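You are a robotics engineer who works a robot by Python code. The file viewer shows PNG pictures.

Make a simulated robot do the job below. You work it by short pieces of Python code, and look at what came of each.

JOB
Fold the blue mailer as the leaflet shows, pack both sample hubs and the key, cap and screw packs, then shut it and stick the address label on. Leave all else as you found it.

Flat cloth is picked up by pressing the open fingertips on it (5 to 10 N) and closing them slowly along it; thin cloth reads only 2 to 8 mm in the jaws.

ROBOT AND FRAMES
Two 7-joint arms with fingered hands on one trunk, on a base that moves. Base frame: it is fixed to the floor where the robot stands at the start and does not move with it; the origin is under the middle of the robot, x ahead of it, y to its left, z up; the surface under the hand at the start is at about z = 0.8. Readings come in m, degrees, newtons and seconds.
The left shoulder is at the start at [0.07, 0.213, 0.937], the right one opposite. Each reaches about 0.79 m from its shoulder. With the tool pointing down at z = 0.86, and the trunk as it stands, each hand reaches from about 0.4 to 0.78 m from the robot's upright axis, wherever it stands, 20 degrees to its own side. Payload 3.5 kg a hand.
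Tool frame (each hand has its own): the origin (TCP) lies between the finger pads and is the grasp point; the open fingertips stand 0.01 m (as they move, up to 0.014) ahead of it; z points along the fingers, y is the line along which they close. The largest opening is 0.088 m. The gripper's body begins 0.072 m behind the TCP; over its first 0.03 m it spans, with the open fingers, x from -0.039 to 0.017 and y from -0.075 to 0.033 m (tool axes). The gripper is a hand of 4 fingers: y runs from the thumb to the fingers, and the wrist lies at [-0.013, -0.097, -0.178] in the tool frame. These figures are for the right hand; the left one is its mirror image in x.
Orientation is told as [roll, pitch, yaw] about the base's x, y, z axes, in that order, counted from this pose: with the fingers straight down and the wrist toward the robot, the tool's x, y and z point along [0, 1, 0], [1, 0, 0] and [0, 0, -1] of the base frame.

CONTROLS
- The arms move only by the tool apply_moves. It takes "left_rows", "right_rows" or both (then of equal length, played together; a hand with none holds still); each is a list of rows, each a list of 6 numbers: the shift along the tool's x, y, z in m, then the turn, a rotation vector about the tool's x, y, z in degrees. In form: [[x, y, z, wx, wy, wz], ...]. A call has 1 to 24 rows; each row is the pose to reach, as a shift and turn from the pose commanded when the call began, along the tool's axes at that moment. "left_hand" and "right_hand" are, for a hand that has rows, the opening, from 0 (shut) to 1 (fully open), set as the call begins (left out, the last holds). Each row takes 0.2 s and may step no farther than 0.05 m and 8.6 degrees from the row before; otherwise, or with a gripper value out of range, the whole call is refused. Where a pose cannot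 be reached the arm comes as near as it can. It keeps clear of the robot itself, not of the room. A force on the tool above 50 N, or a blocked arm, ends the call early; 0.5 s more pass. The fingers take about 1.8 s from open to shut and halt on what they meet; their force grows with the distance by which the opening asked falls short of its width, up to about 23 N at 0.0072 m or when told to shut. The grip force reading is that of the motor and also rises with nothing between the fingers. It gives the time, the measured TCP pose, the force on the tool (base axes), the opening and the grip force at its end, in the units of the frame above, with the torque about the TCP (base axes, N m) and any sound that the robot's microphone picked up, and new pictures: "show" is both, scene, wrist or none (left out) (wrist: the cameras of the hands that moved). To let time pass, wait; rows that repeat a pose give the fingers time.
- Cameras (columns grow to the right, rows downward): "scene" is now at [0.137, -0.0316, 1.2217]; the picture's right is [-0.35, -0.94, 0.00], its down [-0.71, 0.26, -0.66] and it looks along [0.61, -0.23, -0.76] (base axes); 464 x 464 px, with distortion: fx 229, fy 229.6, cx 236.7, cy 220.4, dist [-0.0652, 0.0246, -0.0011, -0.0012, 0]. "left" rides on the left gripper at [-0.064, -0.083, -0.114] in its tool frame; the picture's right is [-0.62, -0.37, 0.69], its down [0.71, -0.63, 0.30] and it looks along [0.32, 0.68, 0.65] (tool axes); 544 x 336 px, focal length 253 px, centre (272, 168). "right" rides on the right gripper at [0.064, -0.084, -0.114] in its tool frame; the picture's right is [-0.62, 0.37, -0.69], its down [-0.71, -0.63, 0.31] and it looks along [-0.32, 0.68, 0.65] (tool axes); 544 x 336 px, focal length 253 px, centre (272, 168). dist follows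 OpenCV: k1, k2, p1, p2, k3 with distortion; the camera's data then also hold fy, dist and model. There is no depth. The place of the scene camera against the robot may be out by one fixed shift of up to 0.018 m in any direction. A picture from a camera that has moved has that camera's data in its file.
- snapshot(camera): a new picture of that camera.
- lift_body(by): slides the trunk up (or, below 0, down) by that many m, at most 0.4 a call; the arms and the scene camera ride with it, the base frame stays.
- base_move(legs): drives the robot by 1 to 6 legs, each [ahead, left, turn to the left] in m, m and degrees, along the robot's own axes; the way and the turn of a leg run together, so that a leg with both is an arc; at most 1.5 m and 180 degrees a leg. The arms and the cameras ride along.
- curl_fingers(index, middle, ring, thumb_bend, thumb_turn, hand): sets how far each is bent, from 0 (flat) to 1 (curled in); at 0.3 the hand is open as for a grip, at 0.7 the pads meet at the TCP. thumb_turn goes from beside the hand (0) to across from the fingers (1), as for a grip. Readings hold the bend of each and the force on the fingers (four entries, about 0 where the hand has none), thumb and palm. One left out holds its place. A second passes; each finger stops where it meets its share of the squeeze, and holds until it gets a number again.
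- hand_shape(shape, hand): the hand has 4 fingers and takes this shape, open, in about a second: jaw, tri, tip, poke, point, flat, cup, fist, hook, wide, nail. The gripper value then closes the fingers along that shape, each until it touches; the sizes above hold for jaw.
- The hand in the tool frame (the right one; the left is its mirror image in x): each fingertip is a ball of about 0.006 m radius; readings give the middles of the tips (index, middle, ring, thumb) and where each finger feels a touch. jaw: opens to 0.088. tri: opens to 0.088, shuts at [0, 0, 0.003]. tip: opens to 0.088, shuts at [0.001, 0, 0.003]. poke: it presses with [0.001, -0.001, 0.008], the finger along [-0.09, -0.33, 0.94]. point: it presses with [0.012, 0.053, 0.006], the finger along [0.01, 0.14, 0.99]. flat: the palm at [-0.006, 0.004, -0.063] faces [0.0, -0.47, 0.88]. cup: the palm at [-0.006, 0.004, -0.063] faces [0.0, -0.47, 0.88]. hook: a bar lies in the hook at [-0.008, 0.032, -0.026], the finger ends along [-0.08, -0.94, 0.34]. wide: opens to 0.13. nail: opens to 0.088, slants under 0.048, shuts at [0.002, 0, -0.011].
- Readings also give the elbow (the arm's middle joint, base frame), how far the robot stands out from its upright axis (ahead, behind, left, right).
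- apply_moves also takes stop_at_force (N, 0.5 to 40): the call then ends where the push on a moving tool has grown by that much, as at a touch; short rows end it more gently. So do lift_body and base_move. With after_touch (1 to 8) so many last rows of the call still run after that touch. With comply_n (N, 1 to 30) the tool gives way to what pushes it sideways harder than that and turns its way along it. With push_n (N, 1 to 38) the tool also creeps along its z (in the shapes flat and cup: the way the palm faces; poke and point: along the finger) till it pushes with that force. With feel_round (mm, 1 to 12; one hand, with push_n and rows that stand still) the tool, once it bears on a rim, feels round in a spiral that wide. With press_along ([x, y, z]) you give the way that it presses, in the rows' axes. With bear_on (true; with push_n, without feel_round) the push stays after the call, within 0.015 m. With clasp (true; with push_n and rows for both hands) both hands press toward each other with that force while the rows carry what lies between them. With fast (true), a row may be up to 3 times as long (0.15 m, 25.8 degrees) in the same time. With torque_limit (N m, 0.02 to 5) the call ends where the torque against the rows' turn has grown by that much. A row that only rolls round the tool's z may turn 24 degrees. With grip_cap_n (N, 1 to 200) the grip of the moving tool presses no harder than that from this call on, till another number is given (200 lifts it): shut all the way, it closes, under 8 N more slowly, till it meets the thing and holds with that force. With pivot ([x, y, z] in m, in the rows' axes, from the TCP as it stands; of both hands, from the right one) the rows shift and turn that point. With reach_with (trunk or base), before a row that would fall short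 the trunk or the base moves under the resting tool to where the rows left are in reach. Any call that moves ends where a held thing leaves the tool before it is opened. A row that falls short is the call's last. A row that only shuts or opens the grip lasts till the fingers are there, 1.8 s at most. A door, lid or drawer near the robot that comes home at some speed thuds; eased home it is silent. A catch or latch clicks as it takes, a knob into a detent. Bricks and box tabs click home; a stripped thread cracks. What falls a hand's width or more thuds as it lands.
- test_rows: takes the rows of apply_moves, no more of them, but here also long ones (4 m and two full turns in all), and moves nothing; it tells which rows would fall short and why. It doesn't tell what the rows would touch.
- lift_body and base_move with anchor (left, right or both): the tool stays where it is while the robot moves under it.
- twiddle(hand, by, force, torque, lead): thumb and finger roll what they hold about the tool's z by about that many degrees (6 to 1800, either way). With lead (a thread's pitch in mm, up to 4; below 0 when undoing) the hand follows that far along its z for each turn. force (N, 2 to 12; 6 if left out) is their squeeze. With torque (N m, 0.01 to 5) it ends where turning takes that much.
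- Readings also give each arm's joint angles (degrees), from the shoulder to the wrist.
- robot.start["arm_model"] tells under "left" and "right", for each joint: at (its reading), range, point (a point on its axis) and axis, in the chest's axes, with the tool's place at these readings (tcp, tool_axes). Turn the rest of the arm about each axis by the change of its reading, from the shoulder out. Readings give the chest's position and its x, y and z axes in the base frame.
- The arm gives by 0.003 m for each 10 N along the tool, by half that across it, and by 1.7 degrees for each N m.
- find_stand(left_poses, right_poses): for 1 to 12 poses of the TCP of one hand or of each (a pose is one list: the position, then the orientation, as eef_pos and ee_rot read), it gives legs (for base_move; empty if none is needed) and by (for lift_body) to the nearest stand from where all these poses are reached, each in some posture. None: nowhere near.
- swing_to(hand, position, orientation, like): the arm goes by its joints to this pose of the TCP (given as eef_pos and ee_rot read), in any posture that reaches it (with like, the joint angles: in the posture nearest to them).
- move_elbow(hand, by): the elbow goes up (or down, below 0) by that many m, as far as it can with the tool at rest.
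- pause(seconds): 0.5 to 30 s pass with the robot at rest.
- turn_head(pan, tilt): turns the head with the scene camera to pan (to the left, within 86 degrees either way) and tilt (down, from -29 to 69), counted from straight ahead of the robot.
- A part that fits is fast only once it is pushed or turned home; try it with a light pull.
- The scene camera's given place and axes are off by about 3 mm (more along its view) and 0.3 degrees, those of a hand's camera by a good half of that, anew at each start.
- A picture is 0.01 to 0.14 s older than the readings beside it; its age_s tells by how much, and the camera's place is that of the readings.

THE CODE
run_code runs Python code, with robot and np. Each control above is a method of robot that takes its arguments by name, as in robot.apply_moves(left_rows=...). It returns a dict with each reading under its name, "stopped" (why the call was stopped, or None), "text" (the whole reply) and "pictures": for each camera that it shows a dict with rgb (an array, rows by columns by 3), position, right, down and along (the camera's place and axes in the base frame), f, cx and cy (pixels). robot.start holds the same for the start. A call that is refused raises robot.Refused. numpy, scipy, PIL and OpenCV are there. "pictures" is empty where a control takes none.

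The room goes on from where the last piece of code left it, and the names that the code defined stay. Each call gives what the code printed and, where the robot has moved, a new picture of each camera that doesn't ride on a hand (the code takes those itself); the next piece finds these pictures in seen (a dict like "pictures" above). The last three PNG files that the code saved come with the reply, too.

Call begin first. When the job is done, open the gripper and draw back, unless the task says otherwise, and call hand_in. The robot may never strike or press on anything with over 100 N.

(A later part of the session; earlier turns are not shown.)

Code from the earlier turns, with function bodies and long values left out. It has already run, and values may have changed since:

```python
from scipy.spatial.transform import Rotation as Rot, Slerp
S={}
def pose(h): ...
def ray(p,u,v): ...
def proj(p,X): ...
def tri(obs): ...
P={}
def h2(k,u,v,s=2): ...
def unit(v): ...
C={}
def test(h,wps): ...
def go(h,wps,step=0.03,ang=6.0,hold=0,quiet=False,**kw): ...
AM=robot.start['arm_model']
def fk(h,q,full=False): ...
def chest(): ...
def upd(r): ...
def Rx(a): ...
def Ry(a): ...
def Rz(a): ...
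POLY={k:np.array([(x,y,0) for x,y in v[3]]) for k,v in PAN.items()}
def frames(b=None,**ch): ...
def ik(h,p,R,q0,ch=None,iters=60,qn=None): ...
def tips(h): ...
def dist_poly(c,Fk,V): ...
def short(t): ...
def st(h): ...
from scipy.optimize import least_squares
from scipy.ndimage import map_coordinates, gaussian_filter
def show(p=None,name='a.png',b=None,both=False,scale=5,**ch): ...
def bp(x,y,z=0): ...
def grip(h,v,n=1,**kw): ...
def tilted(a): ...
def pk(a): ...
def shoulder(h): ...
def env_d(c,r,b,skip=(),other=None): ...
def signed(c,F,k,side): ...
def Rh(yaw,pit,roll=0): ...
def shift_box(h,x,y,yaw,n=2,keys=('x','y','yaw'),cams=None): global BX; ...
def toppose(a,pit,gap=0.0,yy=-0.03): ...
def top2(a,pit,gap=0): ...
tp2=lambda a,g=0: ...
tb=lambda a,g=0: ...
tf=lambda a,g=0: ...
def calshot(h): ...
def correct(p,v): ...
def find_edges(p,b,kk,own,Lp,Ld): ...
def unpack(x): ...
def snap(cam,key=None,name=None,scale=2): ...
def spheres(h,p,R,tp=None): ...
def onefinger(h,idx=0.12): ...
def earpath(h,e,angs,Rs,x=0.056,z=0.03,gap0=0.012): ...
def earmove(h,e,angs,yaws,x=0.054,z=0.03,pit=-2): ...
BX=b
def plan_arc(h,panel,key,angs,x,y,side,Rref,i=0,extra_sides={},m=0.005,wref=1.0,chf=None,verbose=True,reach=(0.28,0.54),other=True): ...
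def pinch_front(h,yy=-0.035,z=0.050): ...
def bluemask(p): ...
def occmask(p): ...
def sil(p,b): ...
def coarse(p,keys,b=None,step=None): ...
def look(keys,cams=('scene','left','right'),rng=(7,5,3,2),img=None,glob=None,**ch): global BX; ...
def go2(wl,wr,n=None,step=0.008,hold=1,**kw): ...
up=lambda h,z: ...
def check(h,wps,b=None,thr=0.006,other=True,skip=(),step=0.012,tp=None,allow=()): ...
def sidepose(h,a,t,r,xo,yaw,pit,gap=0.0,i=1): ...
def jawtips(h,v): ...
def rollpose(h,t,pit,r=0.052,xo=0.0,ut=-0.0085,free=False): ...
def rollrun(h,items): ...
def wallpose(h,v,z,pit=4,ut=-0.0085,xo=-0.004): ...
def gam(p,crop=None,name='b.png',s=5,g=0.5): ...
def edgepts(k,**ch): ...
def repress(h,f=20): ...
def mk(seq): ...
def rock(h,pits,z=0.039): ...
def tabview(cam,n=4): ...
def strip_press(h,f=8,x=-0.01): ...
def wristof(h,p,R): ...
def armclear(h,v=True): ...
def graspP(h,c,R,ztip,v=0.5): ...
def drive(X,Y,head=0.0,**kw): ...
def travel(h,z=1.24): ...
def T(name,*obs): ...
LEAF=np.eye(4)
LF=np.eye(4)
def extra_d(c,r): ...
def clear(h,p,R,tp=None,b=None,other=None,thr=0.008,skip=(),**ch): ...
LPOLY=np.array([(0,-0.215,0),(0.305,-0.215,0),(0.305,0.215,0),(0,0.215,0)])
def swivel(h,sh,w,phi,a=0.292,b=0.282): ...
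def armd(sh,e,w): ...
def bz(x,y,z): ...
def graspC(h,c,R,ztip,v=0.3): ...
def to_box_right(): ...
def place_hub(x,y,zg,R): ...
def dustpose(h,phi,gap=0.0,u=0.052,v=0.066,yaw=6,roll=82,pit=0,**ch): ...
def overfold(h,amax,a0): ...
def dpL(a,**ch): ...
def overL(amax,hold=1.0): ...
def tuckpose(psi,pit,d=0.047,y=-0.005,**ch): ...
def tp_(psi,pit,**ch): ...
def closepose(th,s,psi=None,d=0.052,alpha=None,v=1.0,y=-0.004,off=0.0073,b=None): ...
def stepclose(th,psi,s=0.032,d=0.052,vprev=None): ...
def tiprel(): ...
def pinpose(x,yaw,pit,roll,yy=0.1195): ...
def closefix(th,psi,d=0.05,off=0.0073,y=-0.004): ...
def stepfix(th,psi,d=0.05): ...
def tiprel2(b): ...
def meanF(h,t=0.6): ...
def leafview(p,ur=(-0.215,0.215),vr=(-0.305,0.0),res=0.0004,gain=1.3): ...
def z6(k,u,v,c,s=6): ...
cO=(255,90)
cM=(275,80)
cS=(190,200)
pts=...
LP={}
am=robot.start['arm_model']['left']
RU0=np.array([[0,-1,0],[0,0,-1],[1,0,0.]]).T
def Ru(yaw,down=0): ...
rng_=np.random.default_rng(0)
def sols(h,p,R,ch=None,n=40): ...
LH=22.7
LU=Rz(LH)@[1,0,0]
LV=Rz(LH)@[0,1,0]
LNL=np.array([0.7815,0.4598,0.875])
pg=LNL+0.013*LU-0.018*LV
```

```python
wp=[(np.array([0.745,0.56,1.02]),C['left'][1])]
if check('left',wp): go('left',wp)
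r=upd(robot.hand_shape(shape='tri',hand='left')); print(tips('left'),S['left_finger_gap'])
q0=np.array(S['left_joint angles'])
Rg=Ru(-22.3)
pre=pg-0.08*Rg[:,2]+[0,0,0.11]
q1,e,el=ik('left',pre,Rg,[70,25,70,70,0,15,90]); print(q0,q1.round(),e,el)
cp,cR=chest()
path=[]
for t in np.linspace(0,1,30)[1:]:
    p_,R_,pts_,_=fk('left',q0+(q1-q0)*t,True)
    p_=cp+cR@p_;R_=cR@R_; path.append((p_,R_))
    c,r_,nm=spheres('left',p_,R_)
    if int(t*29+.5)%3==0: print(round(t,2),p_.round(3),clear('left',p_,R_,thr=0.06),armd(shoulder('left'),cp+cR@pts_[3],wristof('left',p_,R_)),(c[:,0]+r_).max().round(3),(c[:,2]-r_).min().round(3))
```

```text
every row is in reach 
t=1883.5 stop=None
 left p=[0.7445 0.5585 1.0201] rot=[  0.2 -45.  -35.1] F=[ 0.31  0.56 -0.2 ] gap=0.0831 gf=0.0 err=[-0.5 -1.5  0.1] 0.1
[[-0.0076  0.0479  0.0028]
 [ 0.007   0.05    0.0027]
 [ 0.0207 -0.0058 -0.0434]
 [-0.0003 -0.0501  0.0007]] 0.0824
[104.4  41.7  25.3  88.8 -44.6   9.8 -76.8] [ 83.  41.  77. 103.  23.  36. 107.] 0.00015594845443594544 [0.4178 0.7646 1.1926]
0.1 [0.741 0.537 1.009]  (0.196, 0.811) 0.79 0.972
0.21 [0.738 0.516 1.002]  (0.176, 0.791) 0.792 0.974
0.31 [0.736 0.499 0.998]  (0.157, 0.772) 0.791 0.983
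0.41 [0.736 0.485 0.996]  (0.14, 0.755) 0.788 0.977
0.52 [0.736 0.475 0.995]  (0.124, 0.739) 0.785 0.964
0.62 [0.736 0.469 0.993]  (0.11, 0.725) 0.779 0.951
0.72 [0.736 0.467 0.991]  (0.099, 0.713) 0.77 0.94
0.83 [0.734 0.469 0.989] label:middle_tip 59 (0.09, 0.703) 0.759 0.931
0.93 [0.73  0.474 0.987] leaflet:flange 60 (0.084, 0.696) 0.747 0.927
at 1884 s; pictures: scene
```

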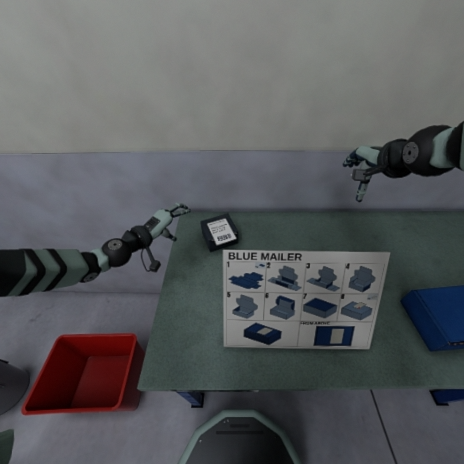

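```python
path[-1]=(pre,Rg)
for seg in (path[:10],path[10:20],path[20:]):
    print(short(test('left',seg[2::3]+[seg[-1]])))
    r=go('left',seg,ang=8.0); 
    if armclear('left')<0.03 or r['stopped']: break
p=snap('left','lP','a.png',2)
```

```text
every row is in reach
t=1887.4 stop=None
 left p=[0.7361 0.4946 0.9952] rot=[-61.1  -5.8  17.3] F=[ 0.97  0.27 -0.9 ] gap=0.0874 gf=0.1 err=[ 0.   1.  -2.1] 0.4
 arm left elbow [0.41 0.77 1.24] {'box': 0.753, 'table': 0.214, 'leaf': 0.148, 'wall': 1.378} q [ 95.  42.  45.  93. -21.  18. -15.]
every row is in reach
t=1889.9 stop=None
 left p=[0.7372 0.4686 0.992 ] rot=[-84.7  47.3  39.5] F=[-0.09  0.49  0.4 ] gap=0.0874 gf=0.1 err=[ 1.4  1.3 -0. ] 0.3
 arm left elbow [0.41 0.77 1.21] {'box': 0.703, 'table': 0.22, 'leaf': 0.099, 'wall': 1.361} q [88. 42. 63. 98.  2. 28. 49.]
every row is in reach
t=1892.2 stop=None
 left p=[0.729  0.4797 0.9844] rot=[145.4  89.9 -56.9] F=[0.  0.  0.2] gap=0.0874 gf=0.0 err=[ 2.6  1.1 -0.6] 0.1
 arm left elbow [0.41 0.77 1.19] {'box': 0.678, 'table': 0.235, 'leaf': 0.077, 'wall': 1.33} q [ 80.  42.  80. 102.  23.  36. 105.]
at 1892 s; pictures: scene, a.png
```

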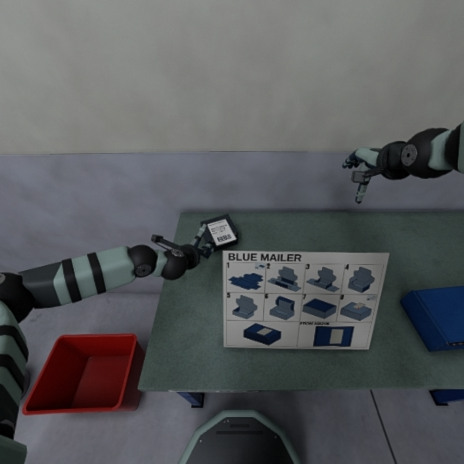

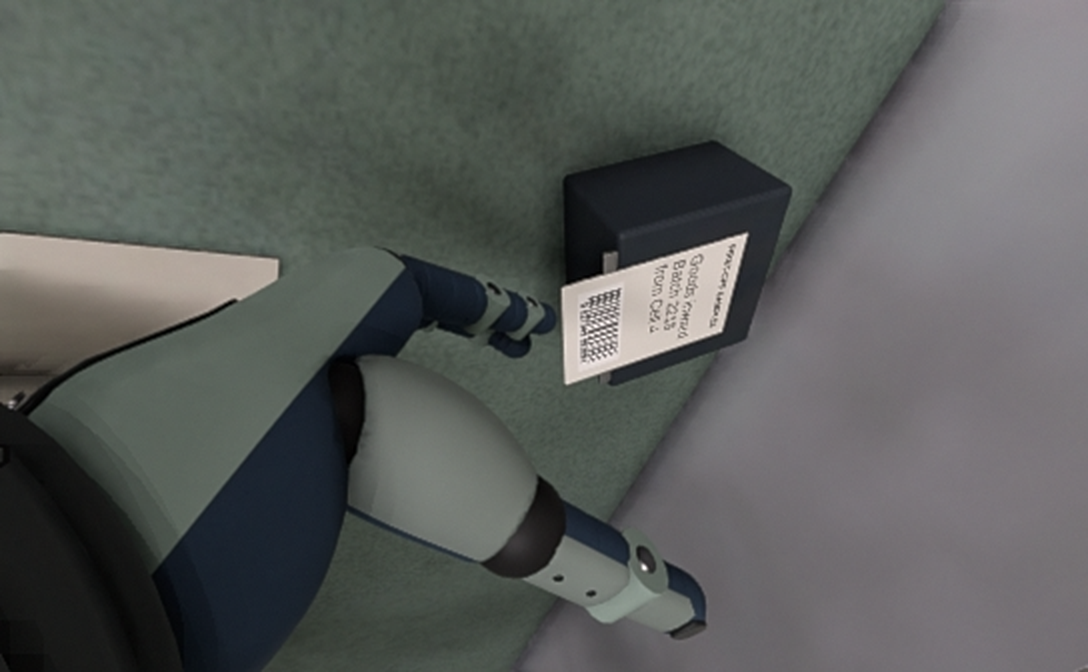

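```python
LF[2,3]=0.875
grip('left',0.33,4); print(tips('left'))
wp=[(pg-0.055*Rg[:,2]+[0,0,0.06],Rg),(pg-0.05*Rg[:,2],Rg)]
if check('left',wp,thr=0.03): go('left',wp,hold=2)
armclear('left')
p=snap('left','lQ','a.png',2)
print(proj(p,[LNL,LP['nr'],LP['fl']])*2)
```

```text
[[-0.0066  0.0201  0.0044]
 [ 0.0074  0.0204  0.0029]
 [ 0.0207 -0.0063 -0.0468]
 [-0.0002 -0.0212  0.0035]]
   near [0.75  0.469 0.925] label:index_tip 28
   near [0.751 0.468 0.915] label:index_tip 21
   near [0.752 0.468 0.905] label:index_tip 17
   near [0.753 0.468 0.895] label:index_tip 15
   near [0.754 0.467 0.875] table:middle 26 | label:index_tip 18 | holder:index_tip 30
   every row is in reach 
t=1895.7 stop=None
 left p=[0.7553 0.4675 0.8742] rot=[-108.3   89.9   49.3] F=[-0.86  0.25 -0.5 ] gap=0.0284 gf=0.1 err=[ 1.1  0.3 -0.8] 0.1
 arm left elbow [0.42 0.72 1.13] {'box': 0.643, 'table': 0.125, 'leaf': 0.053, 'wall': 1.318} q [69. 30. 73. 80.  4. 29. 95.]
[[633.5767 440.1999]
 [624.7893 545.167 ]
 [908.7673 337.307 ]]
at 1896 s; pictures: scene, a.png
```

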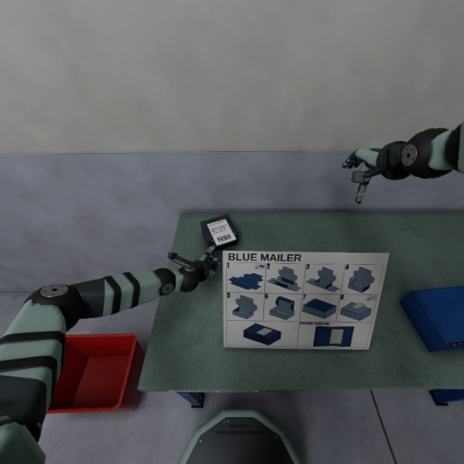

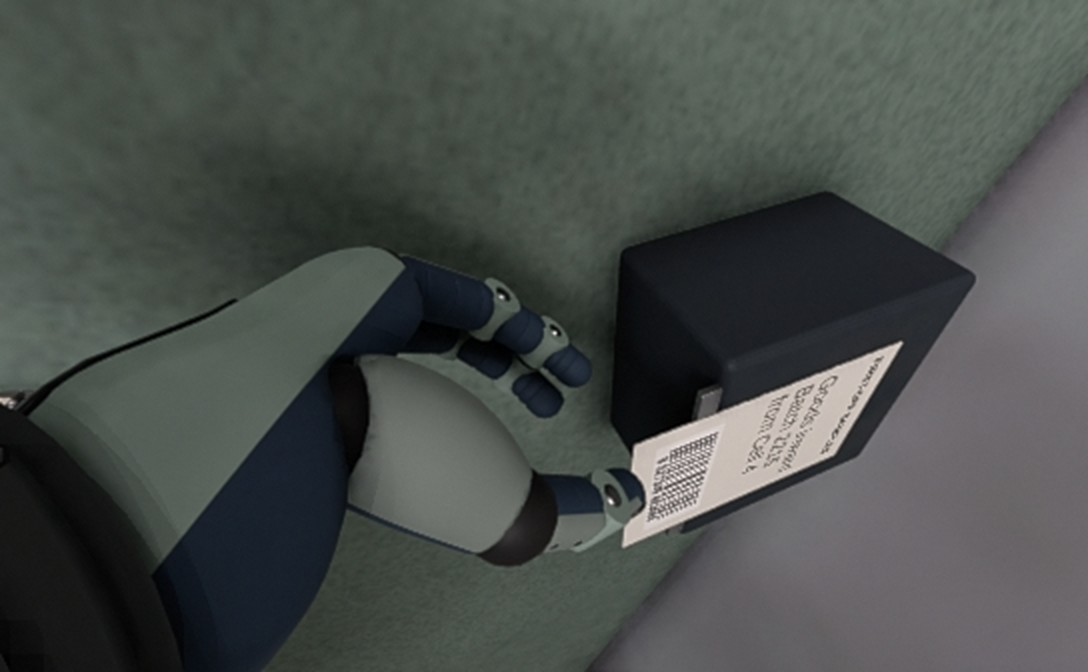

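```python
def quad(p,guess,thr=None,n=24):
    """refine 4 corner pixels of a bright quad by edge search; guess: 4x2 px"""
    g=gaussian_filter(p['rgb'].astype(float).mean(2),0.6); out=[]
    for i in range(4):
        a,b=np.array(guess[i]),np.array(guess[(i+1)%4]); d=unit(b-a); nn=np.array([d[1],-d[0]])
        if nn@(a-np.mean(guess,0))<0: nn=-nn
        E=[]
        for t in np.linspace(0.08,0.92,n):
            s=np.arange(-4,4.01,0.25); q=(a+(b-a)*t)[None]+s[:,None]*nn
            v=map_coordinates(g,[q[:,1],q[:,0]],order=1,mode='nearest'); dv=-np.gradient(v)
            j=dv.argmax()
            if dv[j]>4 and 0<j<len(s)-1 and v[:j].max()>130: E.append(q[j])
        out.append(np.array(E).reshape(-1,2))
    return out
def lcorn(x):
    R=Rz(x[3])@Ry(x[6] if len(x)>6 else 0)@Rx(x[7] if len(x)>7 else 0); L,W=x[4]/2,x[5]/2
    return np.array(x[:3])+np.array([(-L,W,0),(L,W,0),(L,-W,0),(-L,-W,0)])@R.T
def edgeres(p,E,Cn):
    r=[]
    for i in range(4):
        a,b=Cn[i],Cn[(i+1)%4]; o=np.array(p['position']); nrm=unit(np.cross(a-o,b-o))
        r+=[ray(p,*q)[1]@nrm*p['f'] for q in E[i]]
    return r
x=np.r_[LNL+0.0575*LU-0.038*LV,22.7,0.115,0.076]
for it in range(2):
    Es={k:quad(P[k],proj(P[k],lcorn(x))) for k in('lM','lO','lP','lQ')}
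    x=least_squares(lambda x:np.concatenate([edgeres(P[k],E,lcorn(x)) for k,E in Es.items()]),x,loss='soft_l1',f_scale=0.5,x_scale=[.001,.001,.001,1,.001,.001]).x
    print(x.round(4),{k:(sum(map(len,E)),round(float(np.median(np.abs(edgeres(P[k],E,lcorn(x))))),2)) for k,E in Es.items()})
LX=x; print(lcorn(x).round(4))
```

```text
[ 0.8472  0.4467  0.8767 22.7119  0.1145  0.0773] {'lM': (96, 0.64), 'lO': (96, 0.24), 'lP': (96, 0.73), 'lQ': (85, 0.19)}
[ 0.8471  0.4467  0.8767 22.8042  0.1145  0.0774] {'lM': (96, 0.66), 'lO': (96, 0.25), 'lP': (96, 0.7), 'lQ': (85, 0.22)}
[[0.7793 0.4602 0.8767]
 [0.8848 0.5046 0.8767]
 [0.9148 0.4332 0.8767]
 [0.8093 0.3889 0.8767]]
at 1896 s; pictures: none, as the robot has not moved
```

```python
LNL=lcorn(LX)[0].copy(); LNL[2]=0.8758
pg=LNL+0.013*LU-0.018*LV-0.003*Rg[:,2]
print(pg)
r=go('left',(pg,Rg),step=0.01,hold=2,stop_at_force=3)
grip('left',0.14,4); print(tips('left')); st('left'); print(pose('left')[0])
p=snap('left','lR','a.png',2)
gam(p,(250,150,450,300),'b.png',5,0.6)
```

```text
[0.7955 0.4498 0.8758]
t=1898.1 stop=None
 left p=[0.7976 0.4513 0.8737] rot=[-106.    89.8   51.7] F=[-0.84  0.16  0.3 ] gap=0.0284 gf=0.0 err=[ 2.1  1.5 -2.1] 0.2
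[[-0.0066  0.0116  0.0025]
 [ 0.0063  0.0116  0.0043]
 [ 0.0208 -0.0061 -0.0459]
 [ 0.0003 -0.0134  0.0019]]
left p [0.7974 0.4514 0.8736] rot [-96.6  89.9  61.1] F [ 0.68 -0.39 -0.2 ] T [ 0.04  0.02 -0.02] ff [0.1, 0.0, 0.0, 0.0, 0.0, 0.0] gap 0.0134
[0.7974 0.4514 0.8736]
at 1900 s; pictures: scene, a.png, b.png
```

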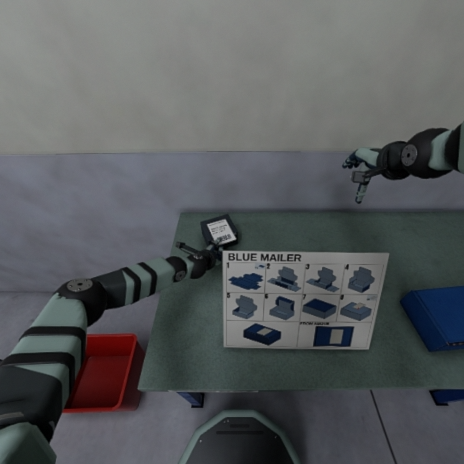

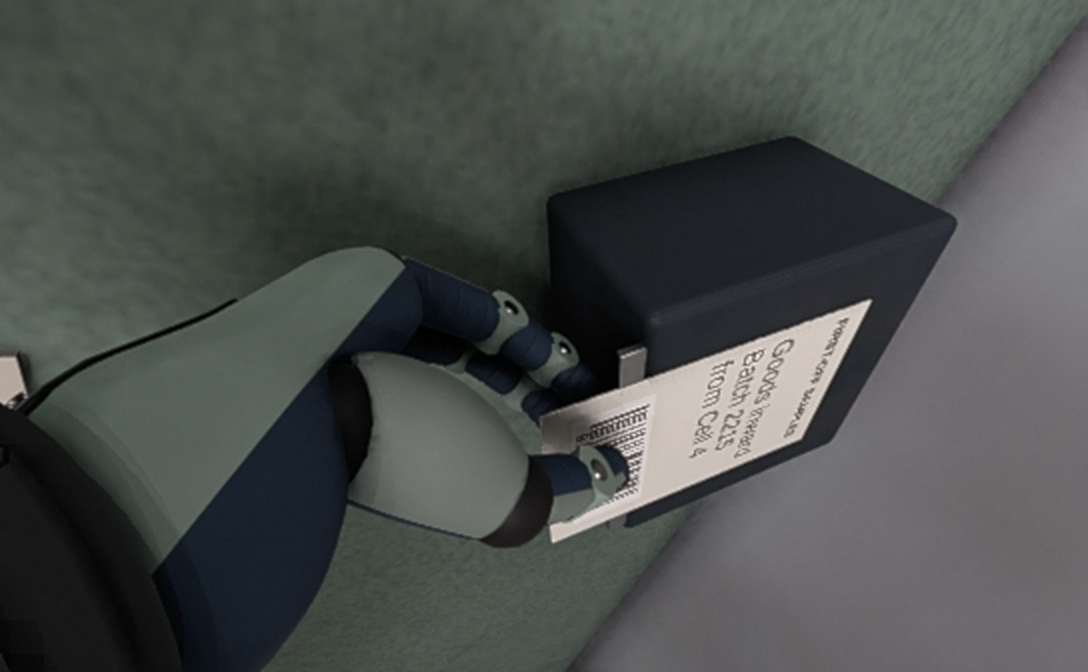

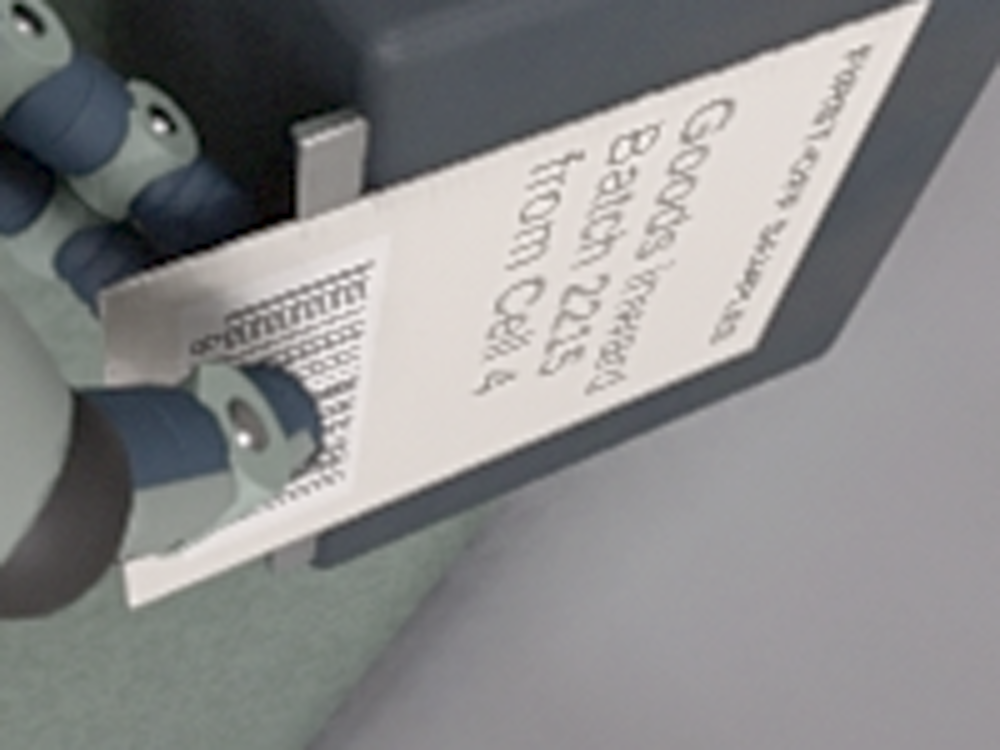

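```python
e=pose('left')[0]-(pg+[0,0,-0.0004])
go('left',(C['left'][0]-e,Rg),hold=3); print(pose('left')[0]-pg)
p=snap('left','lS')
r=grip('left',0.0,5,grip_cap_n=12); print(r['text'])
p=snap('left','lT','a.png',2)
```

```text
code8:18: UserWarning: Gimbal lock detected. Setting third angle to zero since it is not possible to uniquely determine all angles.
  r=upd(robot.apply_moves(**a,**kw)); j=min(n,i+24)
t=1900.8 stop=None
 left p=[0.7957 0.4501 0.8758] rot=[-157.5   90.     0. ] F=[ 0.26  0.25 -0.4 ] gap=0.0131 gf=0.2 err=[ 2.2  1.9 -1.8] 0.2
[0.0002 0.0003 0.    ]
clock: 1902.7
left_eef_pos: [0.8622, 0.3036, 0.8755]
left_ee_rot: [-76.2, 90.0, 71.1]
left_contact_force: [-0.3, -0.6, -0.6]
left_mean force: [-0.1, -0.03, -0.04]
left_torque: [-0.04, -0.01, 0.0]
left_finger_gap: 0.0
left_grasp_force: 12.3
left_shape: tri
left_bend: [0.71, 0.71, 0.99, 0.69, 1.0]
left_finger forces: [5.5, 5.0, 0.0, 0.0, 9.8, 0.0]
left_fingertips: [[-0.0069, 0.0031, 0.003], [0.0075, 0.0027, 0.0027], [0.0207, -0.0059, -0.052], [-0.0005, -0.0046, 0.0022]]
left_touch: [[-0.0081, -0.0001, 0.0037], [0.0084, -0.0015, 0.0018], -, [0.0001, -0.0012, 0.0018]]
left_joint angles: [69.2, 22.5, 74.7, 66.6, 7.6, 23.0, 96.3]
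left_elbow: [0.5519, 0.5898, 1.1289]
right_eef_pos: [0.6999, -0.005, 1.2181]
right_ee_rot: [0.2, -14.9, -10.4]
right_contact_force: [0.4, 0.4, 0.3]
right_mean force: [-0.08, 0.03, 0.04]
right_torque: [0.02, 0.0, -0.04]
right_finger_gap: 0.0847
right_grasp_force: 0.0
right_shape: jaw
right_bend: [0.31, 0.3, 0.3, 0.29, 0.97]
right_finger forces: [0.0, 0.0, 0.0, 0.0, 0.0, 0.1]
right_fingertips: [[0.0051, 0.0507, 0.0015], [-0.0084, 0.0496, 0.004], [-0.023, 0.0505, -0.0001], [0.001, -0.0512, 0.0008]]
right_joint angles: [158.2, -10.7, -26.1, 106.0, -28.0, -1.8, 3.6]
right_elbow: [0.3407, 0.1539, 1.4962]
left joints allow a turn about the tool's z of: [100.0, -80.0]
trunk travel left (down, up): [-0.798, 0.042]
robot x, y, heading: [0.1741, 0.3574, -10.2]
stands out: [0.704, 0.265, 0.374, 0.316]
chest position: [0.1753, 0.3539, 1.2341]
chest axes: [[0.9841, -0.1778, -0.0036], [0.1778, 0.9841, 0.0], [0.0035, -0.0006, 1.0]]
head pan, tilt: [0.0, 45.0]
at 1903 s; pictures: scene, a.png
```

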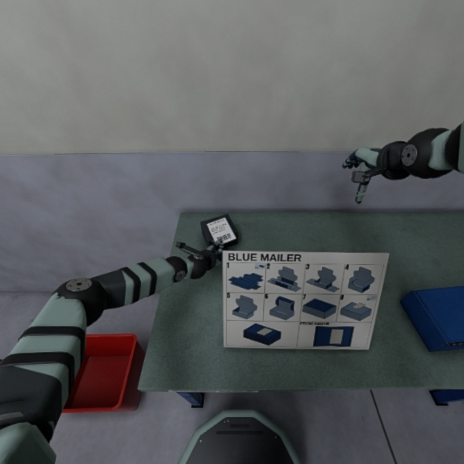

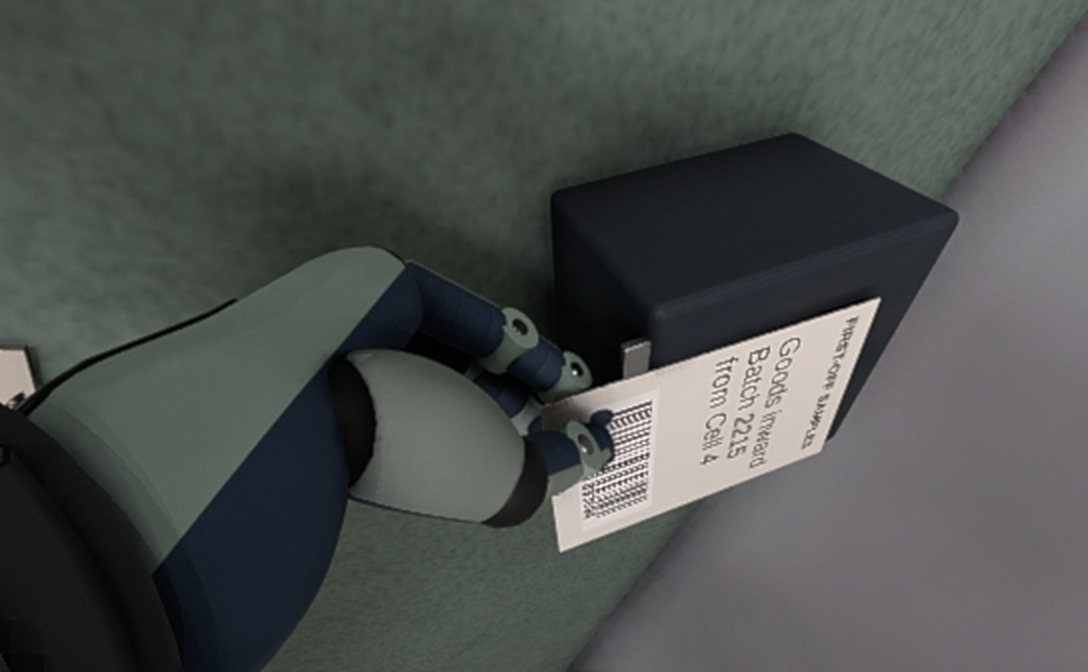

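```python
import warnings; warnings.filterwarnings('ignore')
LL,LW=0.1145,0.0774
LC=np.array([(-LL/2,LW/2,0),(LL/2,LW/2,0),(LL/2,-LW/2,0),(-LL/2,-LW/2,0)])
def lfit(pics,T0,guess=None,it=3):
    """T0=(centre,R) world; returns refined"""
    c0,R0=T0
    def mk_(x): return c0+x[:3]*0.001,Rot.from_rotvec(np.radians(x[3:6])).as_matrix()@R0
    cn=lambda x:mk_(x)[0]+LC@mk_(x)[1].T
    x=np.zeros(6)
    if guess is not None:
        x=least_squares(lambda x:np.r_[(proj(pics[0],cn(x))-np.array(guess)).ravel(),x*0.01],x).x
    for _ in range(it):
        Es=[quad(p,proj(p,cn(x))) for p in pics]
        x=least_squares(lambda x:np.r_[np.concatenate([edgeres(p,E,cn(x)) for p,E in zip(pics,Es)]),x*0.01],x,loss='soft_l1',f_scale=0.4).x
    print(' fit',[([len(e) for e in E],round(float(np.median(np.abs(edgeres(p,E,cn(x))))),2)) for p,E in zip(pics,Es)])
    return mk_(x)
def lrel(TL):
    p,R=pose('left'); c,Rl=TL; rel=(R.T@(c-p),R.T@Rl)
    print(' centre',c.round(4),'ypr',Rot.from_matrix(Rl).as_euler('ZYX',degrees=True).round(1),' TCP in label',(Rl.T@(p-c)).round(4),'n in tool',rel[1][:,2].round(3)); return rel
def lnow(): 
    p,R=pose('left'); return p+R@REL[0],R@REL[1]
TL=lfit([P['lT']],(LX[:3].copy(),Rz(LX[3])),guess=np.array([(541,404),(881,297),(821,451),(560,552)])/2); REL=lrel(TL)
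r=grip('left',0.0,5,grip_cap_n=7); print(tips('left'),S['left_finger forces'])
p=snap('left','lU'); TL=lfit([p],lnow()); REL=lrel(TL)
upd(robot.pause(seconds=4)); print(tips('left'),S['left_finger forces'])
p=snap('left','lV','a.png',2); TL=lfit([p],lnow()); REL=lrel(TL)
gam(p,(250,150,450,300),'b.png',5,0.6)
```

```text
fit [([23, 24, 24, 9], 0.03)]
 centre [0.8472 0.4473 0.8801] ypr [23.1 -2.  -5.2]  TCP in label [-0.0465  0.023  -0.0009] n in tool [-0.037 -0.995 -0.089]
[[-0.0069  0.0031  0.003 ]
 [ 0.0075  0.0027  0.0027]
 [ 0.02   -0.0041 -0.055 ]
 [ 0.0003 -0.0064  0.0019]] [3.4, 3.1, 0.0, 0.1, 6.1, 0.1]
 fit [([23, 24, 24, 9], 0.01)]
 centre [0.8478 0.4469 0.881 ] ypr [23.  -2.3 -5.8]  TCP in label [-0.0469  0.0234 -0.0011] n in tool [-0.042 -0.994 -0.099]
[[-0.0067  0.0042  0.0032]
 [ 0.0075  0.0027  0.0027]
 [ 0.02   -0.0041 -0.055 ]
 [ 0.0003 -0.0064  0.0019]] [3.1, 3.1, 0.0, 0.1, 5.9, 0.0]
 fit [([23, 24, 24, 9], 0.04)]
 centre [0.8477 0.4476 0.8806] ypr [23.7 -1.9 -6.1]  TCP in label [-0.0468  0.0233 -0.0009] n in tool [-0.049 -0.994 -0.099]
at 1908 s; pictures: scene, a.png, b.png
```

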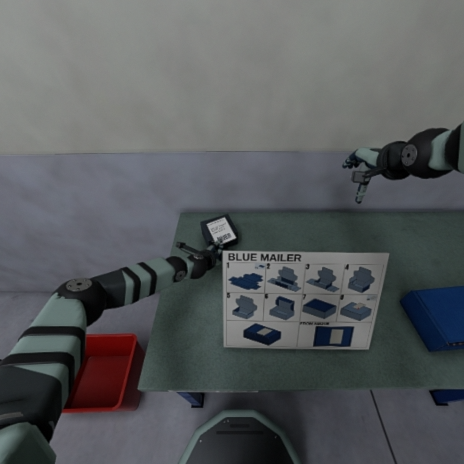

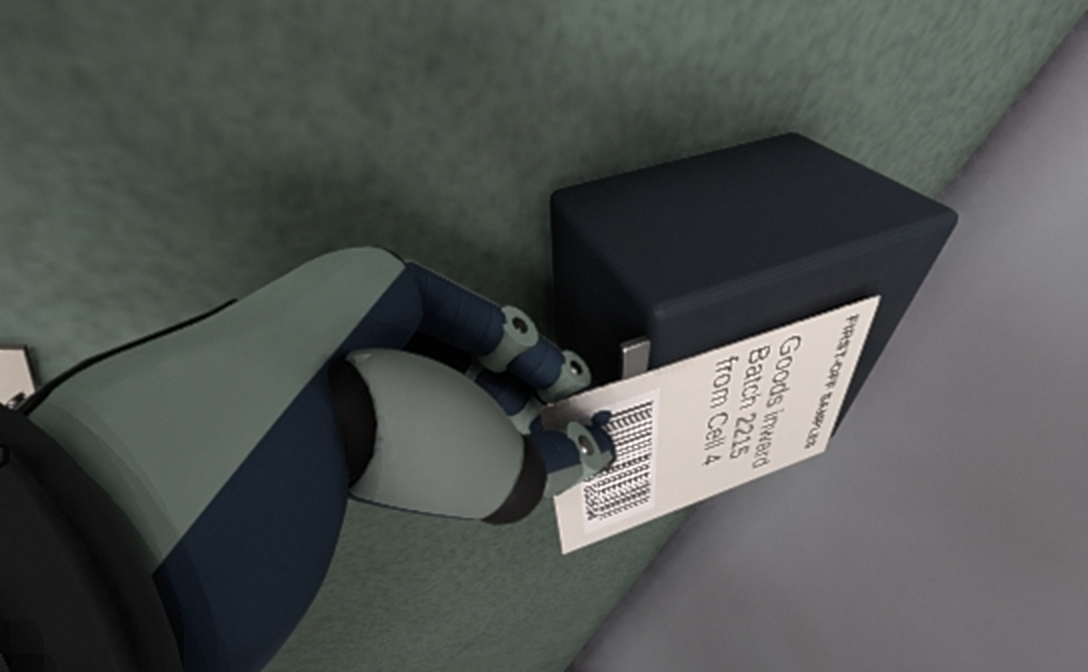

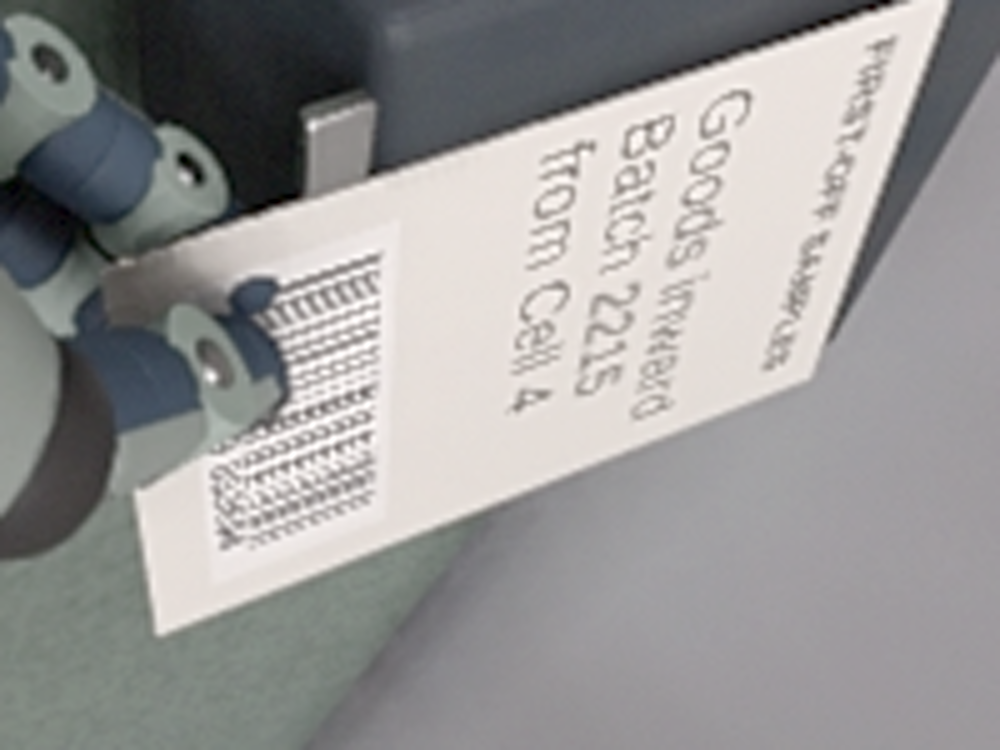

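```python
go('left',up('left',0.012),step=0.004,hold=2)
for i in range(4):
    p=snap('left','lW','a.png',2); TL=lfit([p],lnow()); REL=lrel(TL); print(S['clock'],S['left_finger forces'],'yaw in tool',np.degrees(np.arctan2(REL[1][0,0],REL[1][2,0])).round(1))
    if i<3: upd(robot.pause(seconds=5))
```

```text
t=1909.1 stop=None
 left p=[0.7952 0.4488 0.8908] rot=[-157.6   90.     0. ] F=[ 0.23 -0.16  0.4 ] gap=0.0 gf=7.0 err=[1.7 0.6 1.2] 0.1
 fit [([23, 24, 24, 9], 0.03)]
 centre [0.8478 0.4462 0.8954] ypr [24.  -1.8 -6.1]  TCP in label [-0.0471  0.0239 -0.0006] n in tool [-0.05  -0.994 -0.099]
1909.1 [2.9, 3.2, 0.0, 0.1, 6.0, 0.1] yaw in tool -46.4
 fit [([23, 24, 24, 10], 0.03)]
 centre [0.8478 0.4443 0.8948] ypr [22.  -0.9 -7. ]  TCP in label [-0.0473  0.024  -0.0006] n in tool [-0.076 -0.992 -0.096]
1914.1 [2.7, 3.8, 0.0, 0.1, 6.4, 0.0] yaw in tool -44.3
 fit [([23, 24, 24, 10], 0.02)]
 centre [0.8478 0.4443 0.8948] ypr [22.1 -0.9 -7. ]  TCP in label [-0.0473  0.0241 -0.0006] n in tool [-0.078 -0.992 -0.096]
1919.1 [2.7, 3.8, 0.1, 0.0, 6.4, 0.0] yaw in tool -44.6
 fit [([23, 24, 24, 10], 0.06)]
 centre [0.8476 0.4427 0.8945] ypr [20.5 -1.3 -6.3]  TCP in label [-0.0472  0.0241 -0.0003] n in tool [-0.067 -0.994 -0.092]
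1924.1 [3.0, 3.2, 0.0, 0.0, 6.1, 0.0] yaw in tool -43.0
at 1924 s; pictures: scene, a.png
```

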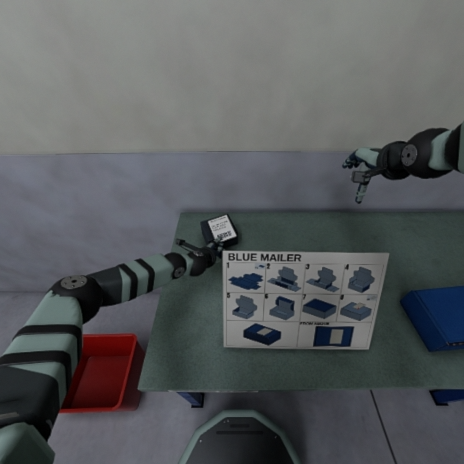

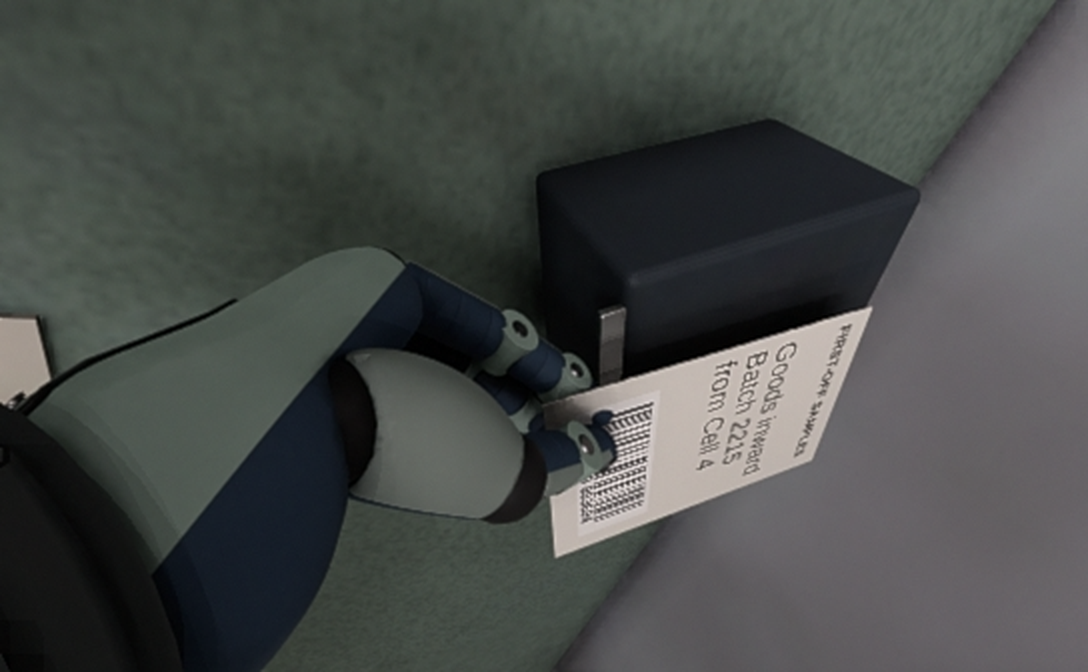

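```python
wp=[(C['left'][0]+[0,0,0.06],Rg),(np.array([0.795,0.45,1.19]),Rg)]
if check('left',wp,thr=0.03,skip=('label','holder')): go('left',wp,step=0.025)
armclear('left'); armclear('right')
p=snap('left','lX','a.png',2); TL=lfit([p],lnow()); REL=lrel(TL)
# clearance along the drive
cp,cR=chest(); d=np.array([-0.10,-0.20,0])-cp*[1,1,0]; m=1
for h in('left','right'):
    p_,R_=pose(h); c,r_,nm=spheres(h,p_,R_); w=wristof(h,p_,R_); e=np.array(S[h+'_elbow'])
    c=np.vstack([c,w+(e-w)*np.linspace(0,1,10)[:,None]]); r_=np.r_[r_,np.full(10,0.05)]
    print(h,min((dist_poly(c+d*t,LEAF,LPOLY)-r_).min() for t in np.linspace(0,1,30)).round(3),(c[:,1]+d[1]-r_).min().round(3))
```

```text
every row is in reach 
t=1927.2 stop=None
 left p=[0.7962 0.4501 1.1896] rot=[-76.   89.9  81.5] F=[-0.34 -0.37  0.1 ] gap=0.0 gf=6.8 err=[ 1.2  0.1 -0.4] 0.2
 arm left elbow [0.44 0.71 1.29] {'box': 0.735, 'table': 0.408, 'leaf': 0.19, 'wall': 1.301} q [102.  29.  94.  84.  55.  19. 118.]
 arm right elbow [0.31 0.21 1.5 ] {'box': 0.501, 'table': 0.416, 'leaf': 0.259, 'wall': 0.9} q [158. -11. -26. 106. -28.  -1.   3.]
 fit [([23, 22, 24, 9], 0.28)]
 centre [0.8507 0.4398 1.1905] ypr [20.4 -1.6 -7.4]  TCP in label [-0.0475  0.0284  0.0041] n in tool [-0.077 -0.991 -0.109]
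left 0.089 -0.145
right 0.132 -0.524
at 1927 s; pictures: scene, a.png
```

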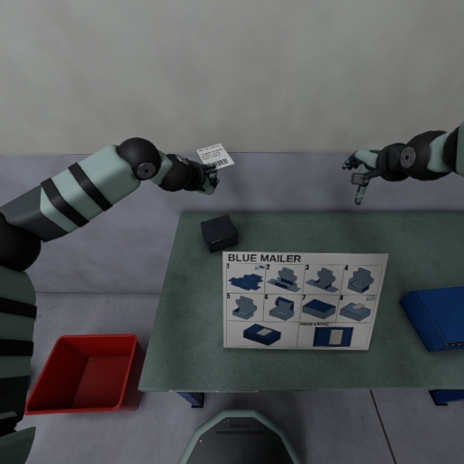

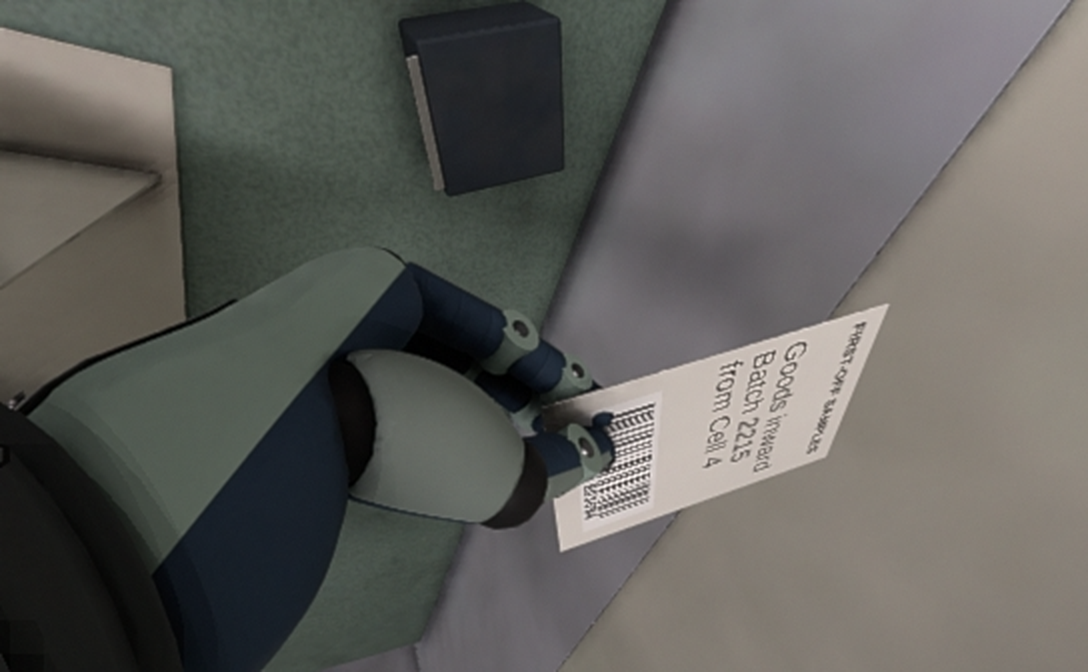

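```python
drive(-0.10,-0.20,0.0)
p=snap('left','lY','a.png',2); print(S['left_finger forces'])
look(['x','y','yaw'],cams=('scene',),img=()); print({k:round(float(BX[k]),4) for k in('x','y','yaw')})
show(P['last_scene'],'b.png',both=True,scale=4)
```

```text
drive None [-0.098 -0.206  1.238] -0.1 
[3.4, 3.6, 0.1, 0.0, 7.0, 0.0]
fit: x=0.5246 y=-0.2840 yaw=4.4(0.2) | n 517 med 0.26
{'x': 0.5246, 'y': -0.284, 'yaw': 4.43}
at 1932 s; pictures: scene, a.png, b.png
```

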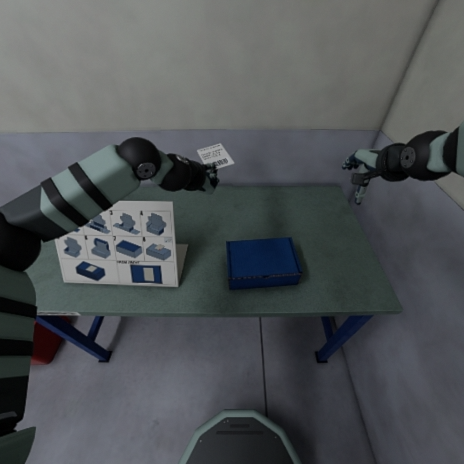

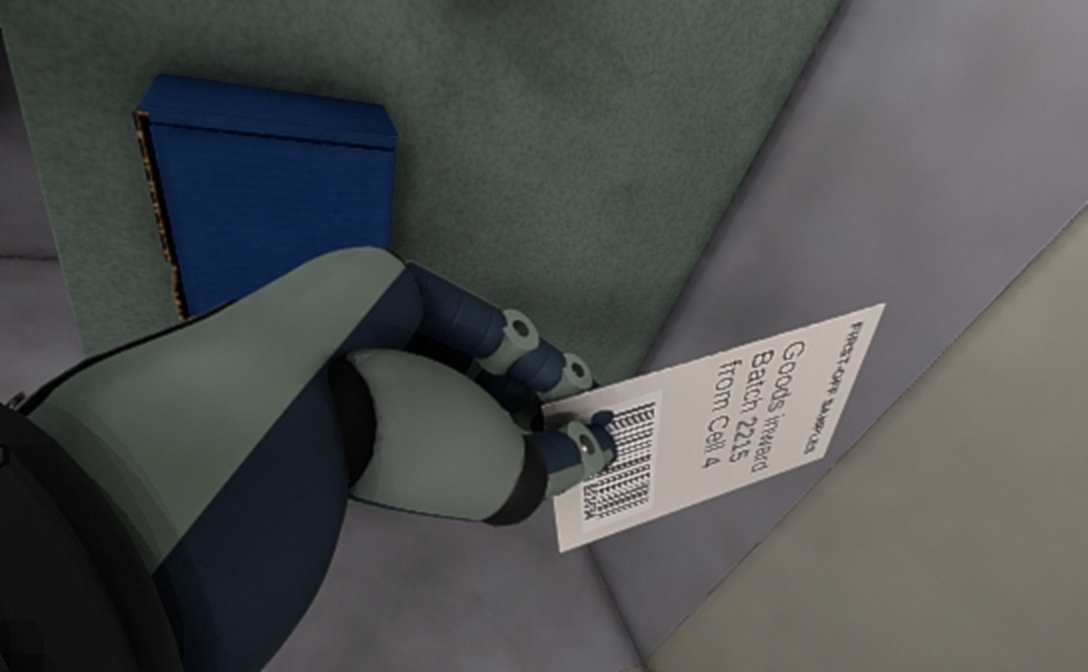

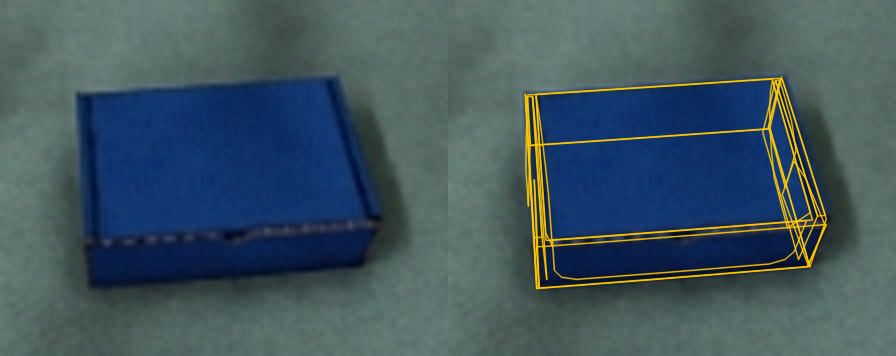

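```python
TL=lfit([P['lY']],lnow(),guess=np.array([(541,404),(886,303),(825,456),(560,552)])/2); REL=lrel(TL)
def lidz(x,y=0):
    F=frames()['lid']; q=bp(x,y); n=F[:3,2]; return F[2,3]-(n[0]*(q[0]-F[0,3])+n[1]*(q[1]-F[1,3]))/n[2]+0.00075
print(lidz(0.057),lidz(0),lidz(-0.057))
def labpose(al,hov,dx=0,dy=0):
    Rl=Rz(BX['yaw'])@Ry(al); far=bz(LL/2+dx,-0.020+dy,lidz(0.057)+hov)
    return far-Rl[:,0]*LL/2,Rl
def handfor(TL,rel=None):
    rel=REL if rel is None else rel
    R=TL[1]@rel[1].T; return TL[0]-R@rel[0],R
for al in(12,15,18,21,24):
    p_,R_=handfor(labpose(al,0)); c,r_,nm=spheres('left',p_,R_); j=(c[:,2]-r_).argmin()
    print(al,p_.round(3),nm[j],(c[j,2]-r_[j]).round(4),c[j].round(3),clear('left',p_,R_,thr=0.02))
hv=handfor(labpose(20,0.06))
mid=(np.array([0.52,-0.25,1.12]),hv[1])
check('left',[mid,hv],thr=0.03)
```

```text
fit [([23, 24, 24, 9], 0.07)]
 centre [ 0.6397 -0.1375  1.1965] ypr [22.6 -3.  -5.4]  TCP in label [-0.0467  0.0223 -0.0024] n in tool [-0.031 -0.994 -0.102]
0.8788412428058715 0.8763878781837511 0.8739345135616307
12 [ 0.48  -0.285  0.898] middle 0.8716 [ 0.448 -0.272  0.879] front:middle -6,index 0,ring 7 | lid:middle -1,index 3,index_tip 12 | tuck:middle -1,index 5,ring 17
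15 [ 0.481 -0.285  0.903] middle 0.8785 [ 0.448 -0.272  0.886] front:middle 1,index 7,ring 14 | lid:middle 6,index 9,index_tip 17 | tuck:middle 6,index 11
18 [ 0.482 -0.285  0.909] middle 0.8855 [ 0.448 -0.271  0.893] front:middle 8,index 14 | lid:middle 12,index 15 | tuck:middle 12,index 18
21 [ 0.484 -0.285  0.914] middle 0.8924 [ 0.449 -0.271  0.9  ] front:middle 14 | lid:middle 19 | tuck:middle 19
24 [ 0.486 -0.285  0.919] middle 0.8992 [ 0.451 -0.271  0.907] 
   every row is in reach
at 1932 s; pictures: scene
```

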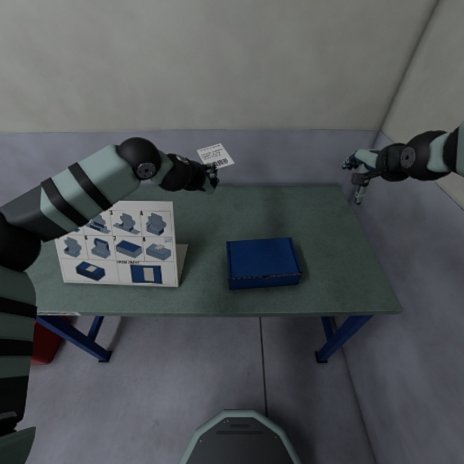

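```python
p_,R_=pose('left')
for nm,uv in(('PIP',(519,328)),('DIP',(577,371)),('knuckle top',(375,247))):
    o,d=ray(*h2('lY',*uv)); o=R_.T@(o-p_); d=R_.T@d
    print(nm,[(o+d*(x-o[0])/d[0]).round(4) for x in(-0.012,-0.016)])
hv=handfor(labpose(19,0.05)); mid=(np.array([0.52,-0.25,1.12]),hv[1])
go('left',[mid,hv],step=0.025,ang=4,hold=2); armclear('left')
p=snap('left','lZ','a.png',2); TL=lfit([p],lnow()); REL=lrel(TL)
s=snap('scene','sZ'); show(s,'b.png',both=True,scale=5)
```

```text
PIP [array([-0.012 ,  0.0223, -0.0234]), array([-0.016 ,  0.014 , -0.0305])]
DIP [array([-0.012 ,  0.0111, -0.0047]), array([-0.016 ,  0.0037, -0.0133])]
knuckle top [array([-0.012 ,  0.0319, -0.0679]), array([-0.016 ,  0.0229, -0.0714])]
t=1935.4 stop=None
 left p=[ 0.4809 -0.2863  0.9598] rot=[ 31.6  67.6 170.3] F=[ 0.96 -0.24 -0.4 ] gap=0.0 gf=7.0 err=[-1.8 -1.4 -0.6] 0.2
 arm left elbow [0.26 0.05 1.19] {'box': 0.191, 'table': 0.264, 'leaf': 0.226, 'wall': 0.608} q [ 82.  13.  88.  79.  49.  12. 114.]
 fit [([18, 24, 24, 8], 0.03)]
 centre [ 0.5268 -0.3054  0.9476] ypr [ 4.1 19.2 -0.7]  TCP in label [-0.0459  0.0224 -0.0028] n in tool [-0.042 -0.994 -0.104]
at 1935 s; pictures: scene, a.png, b.png
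```

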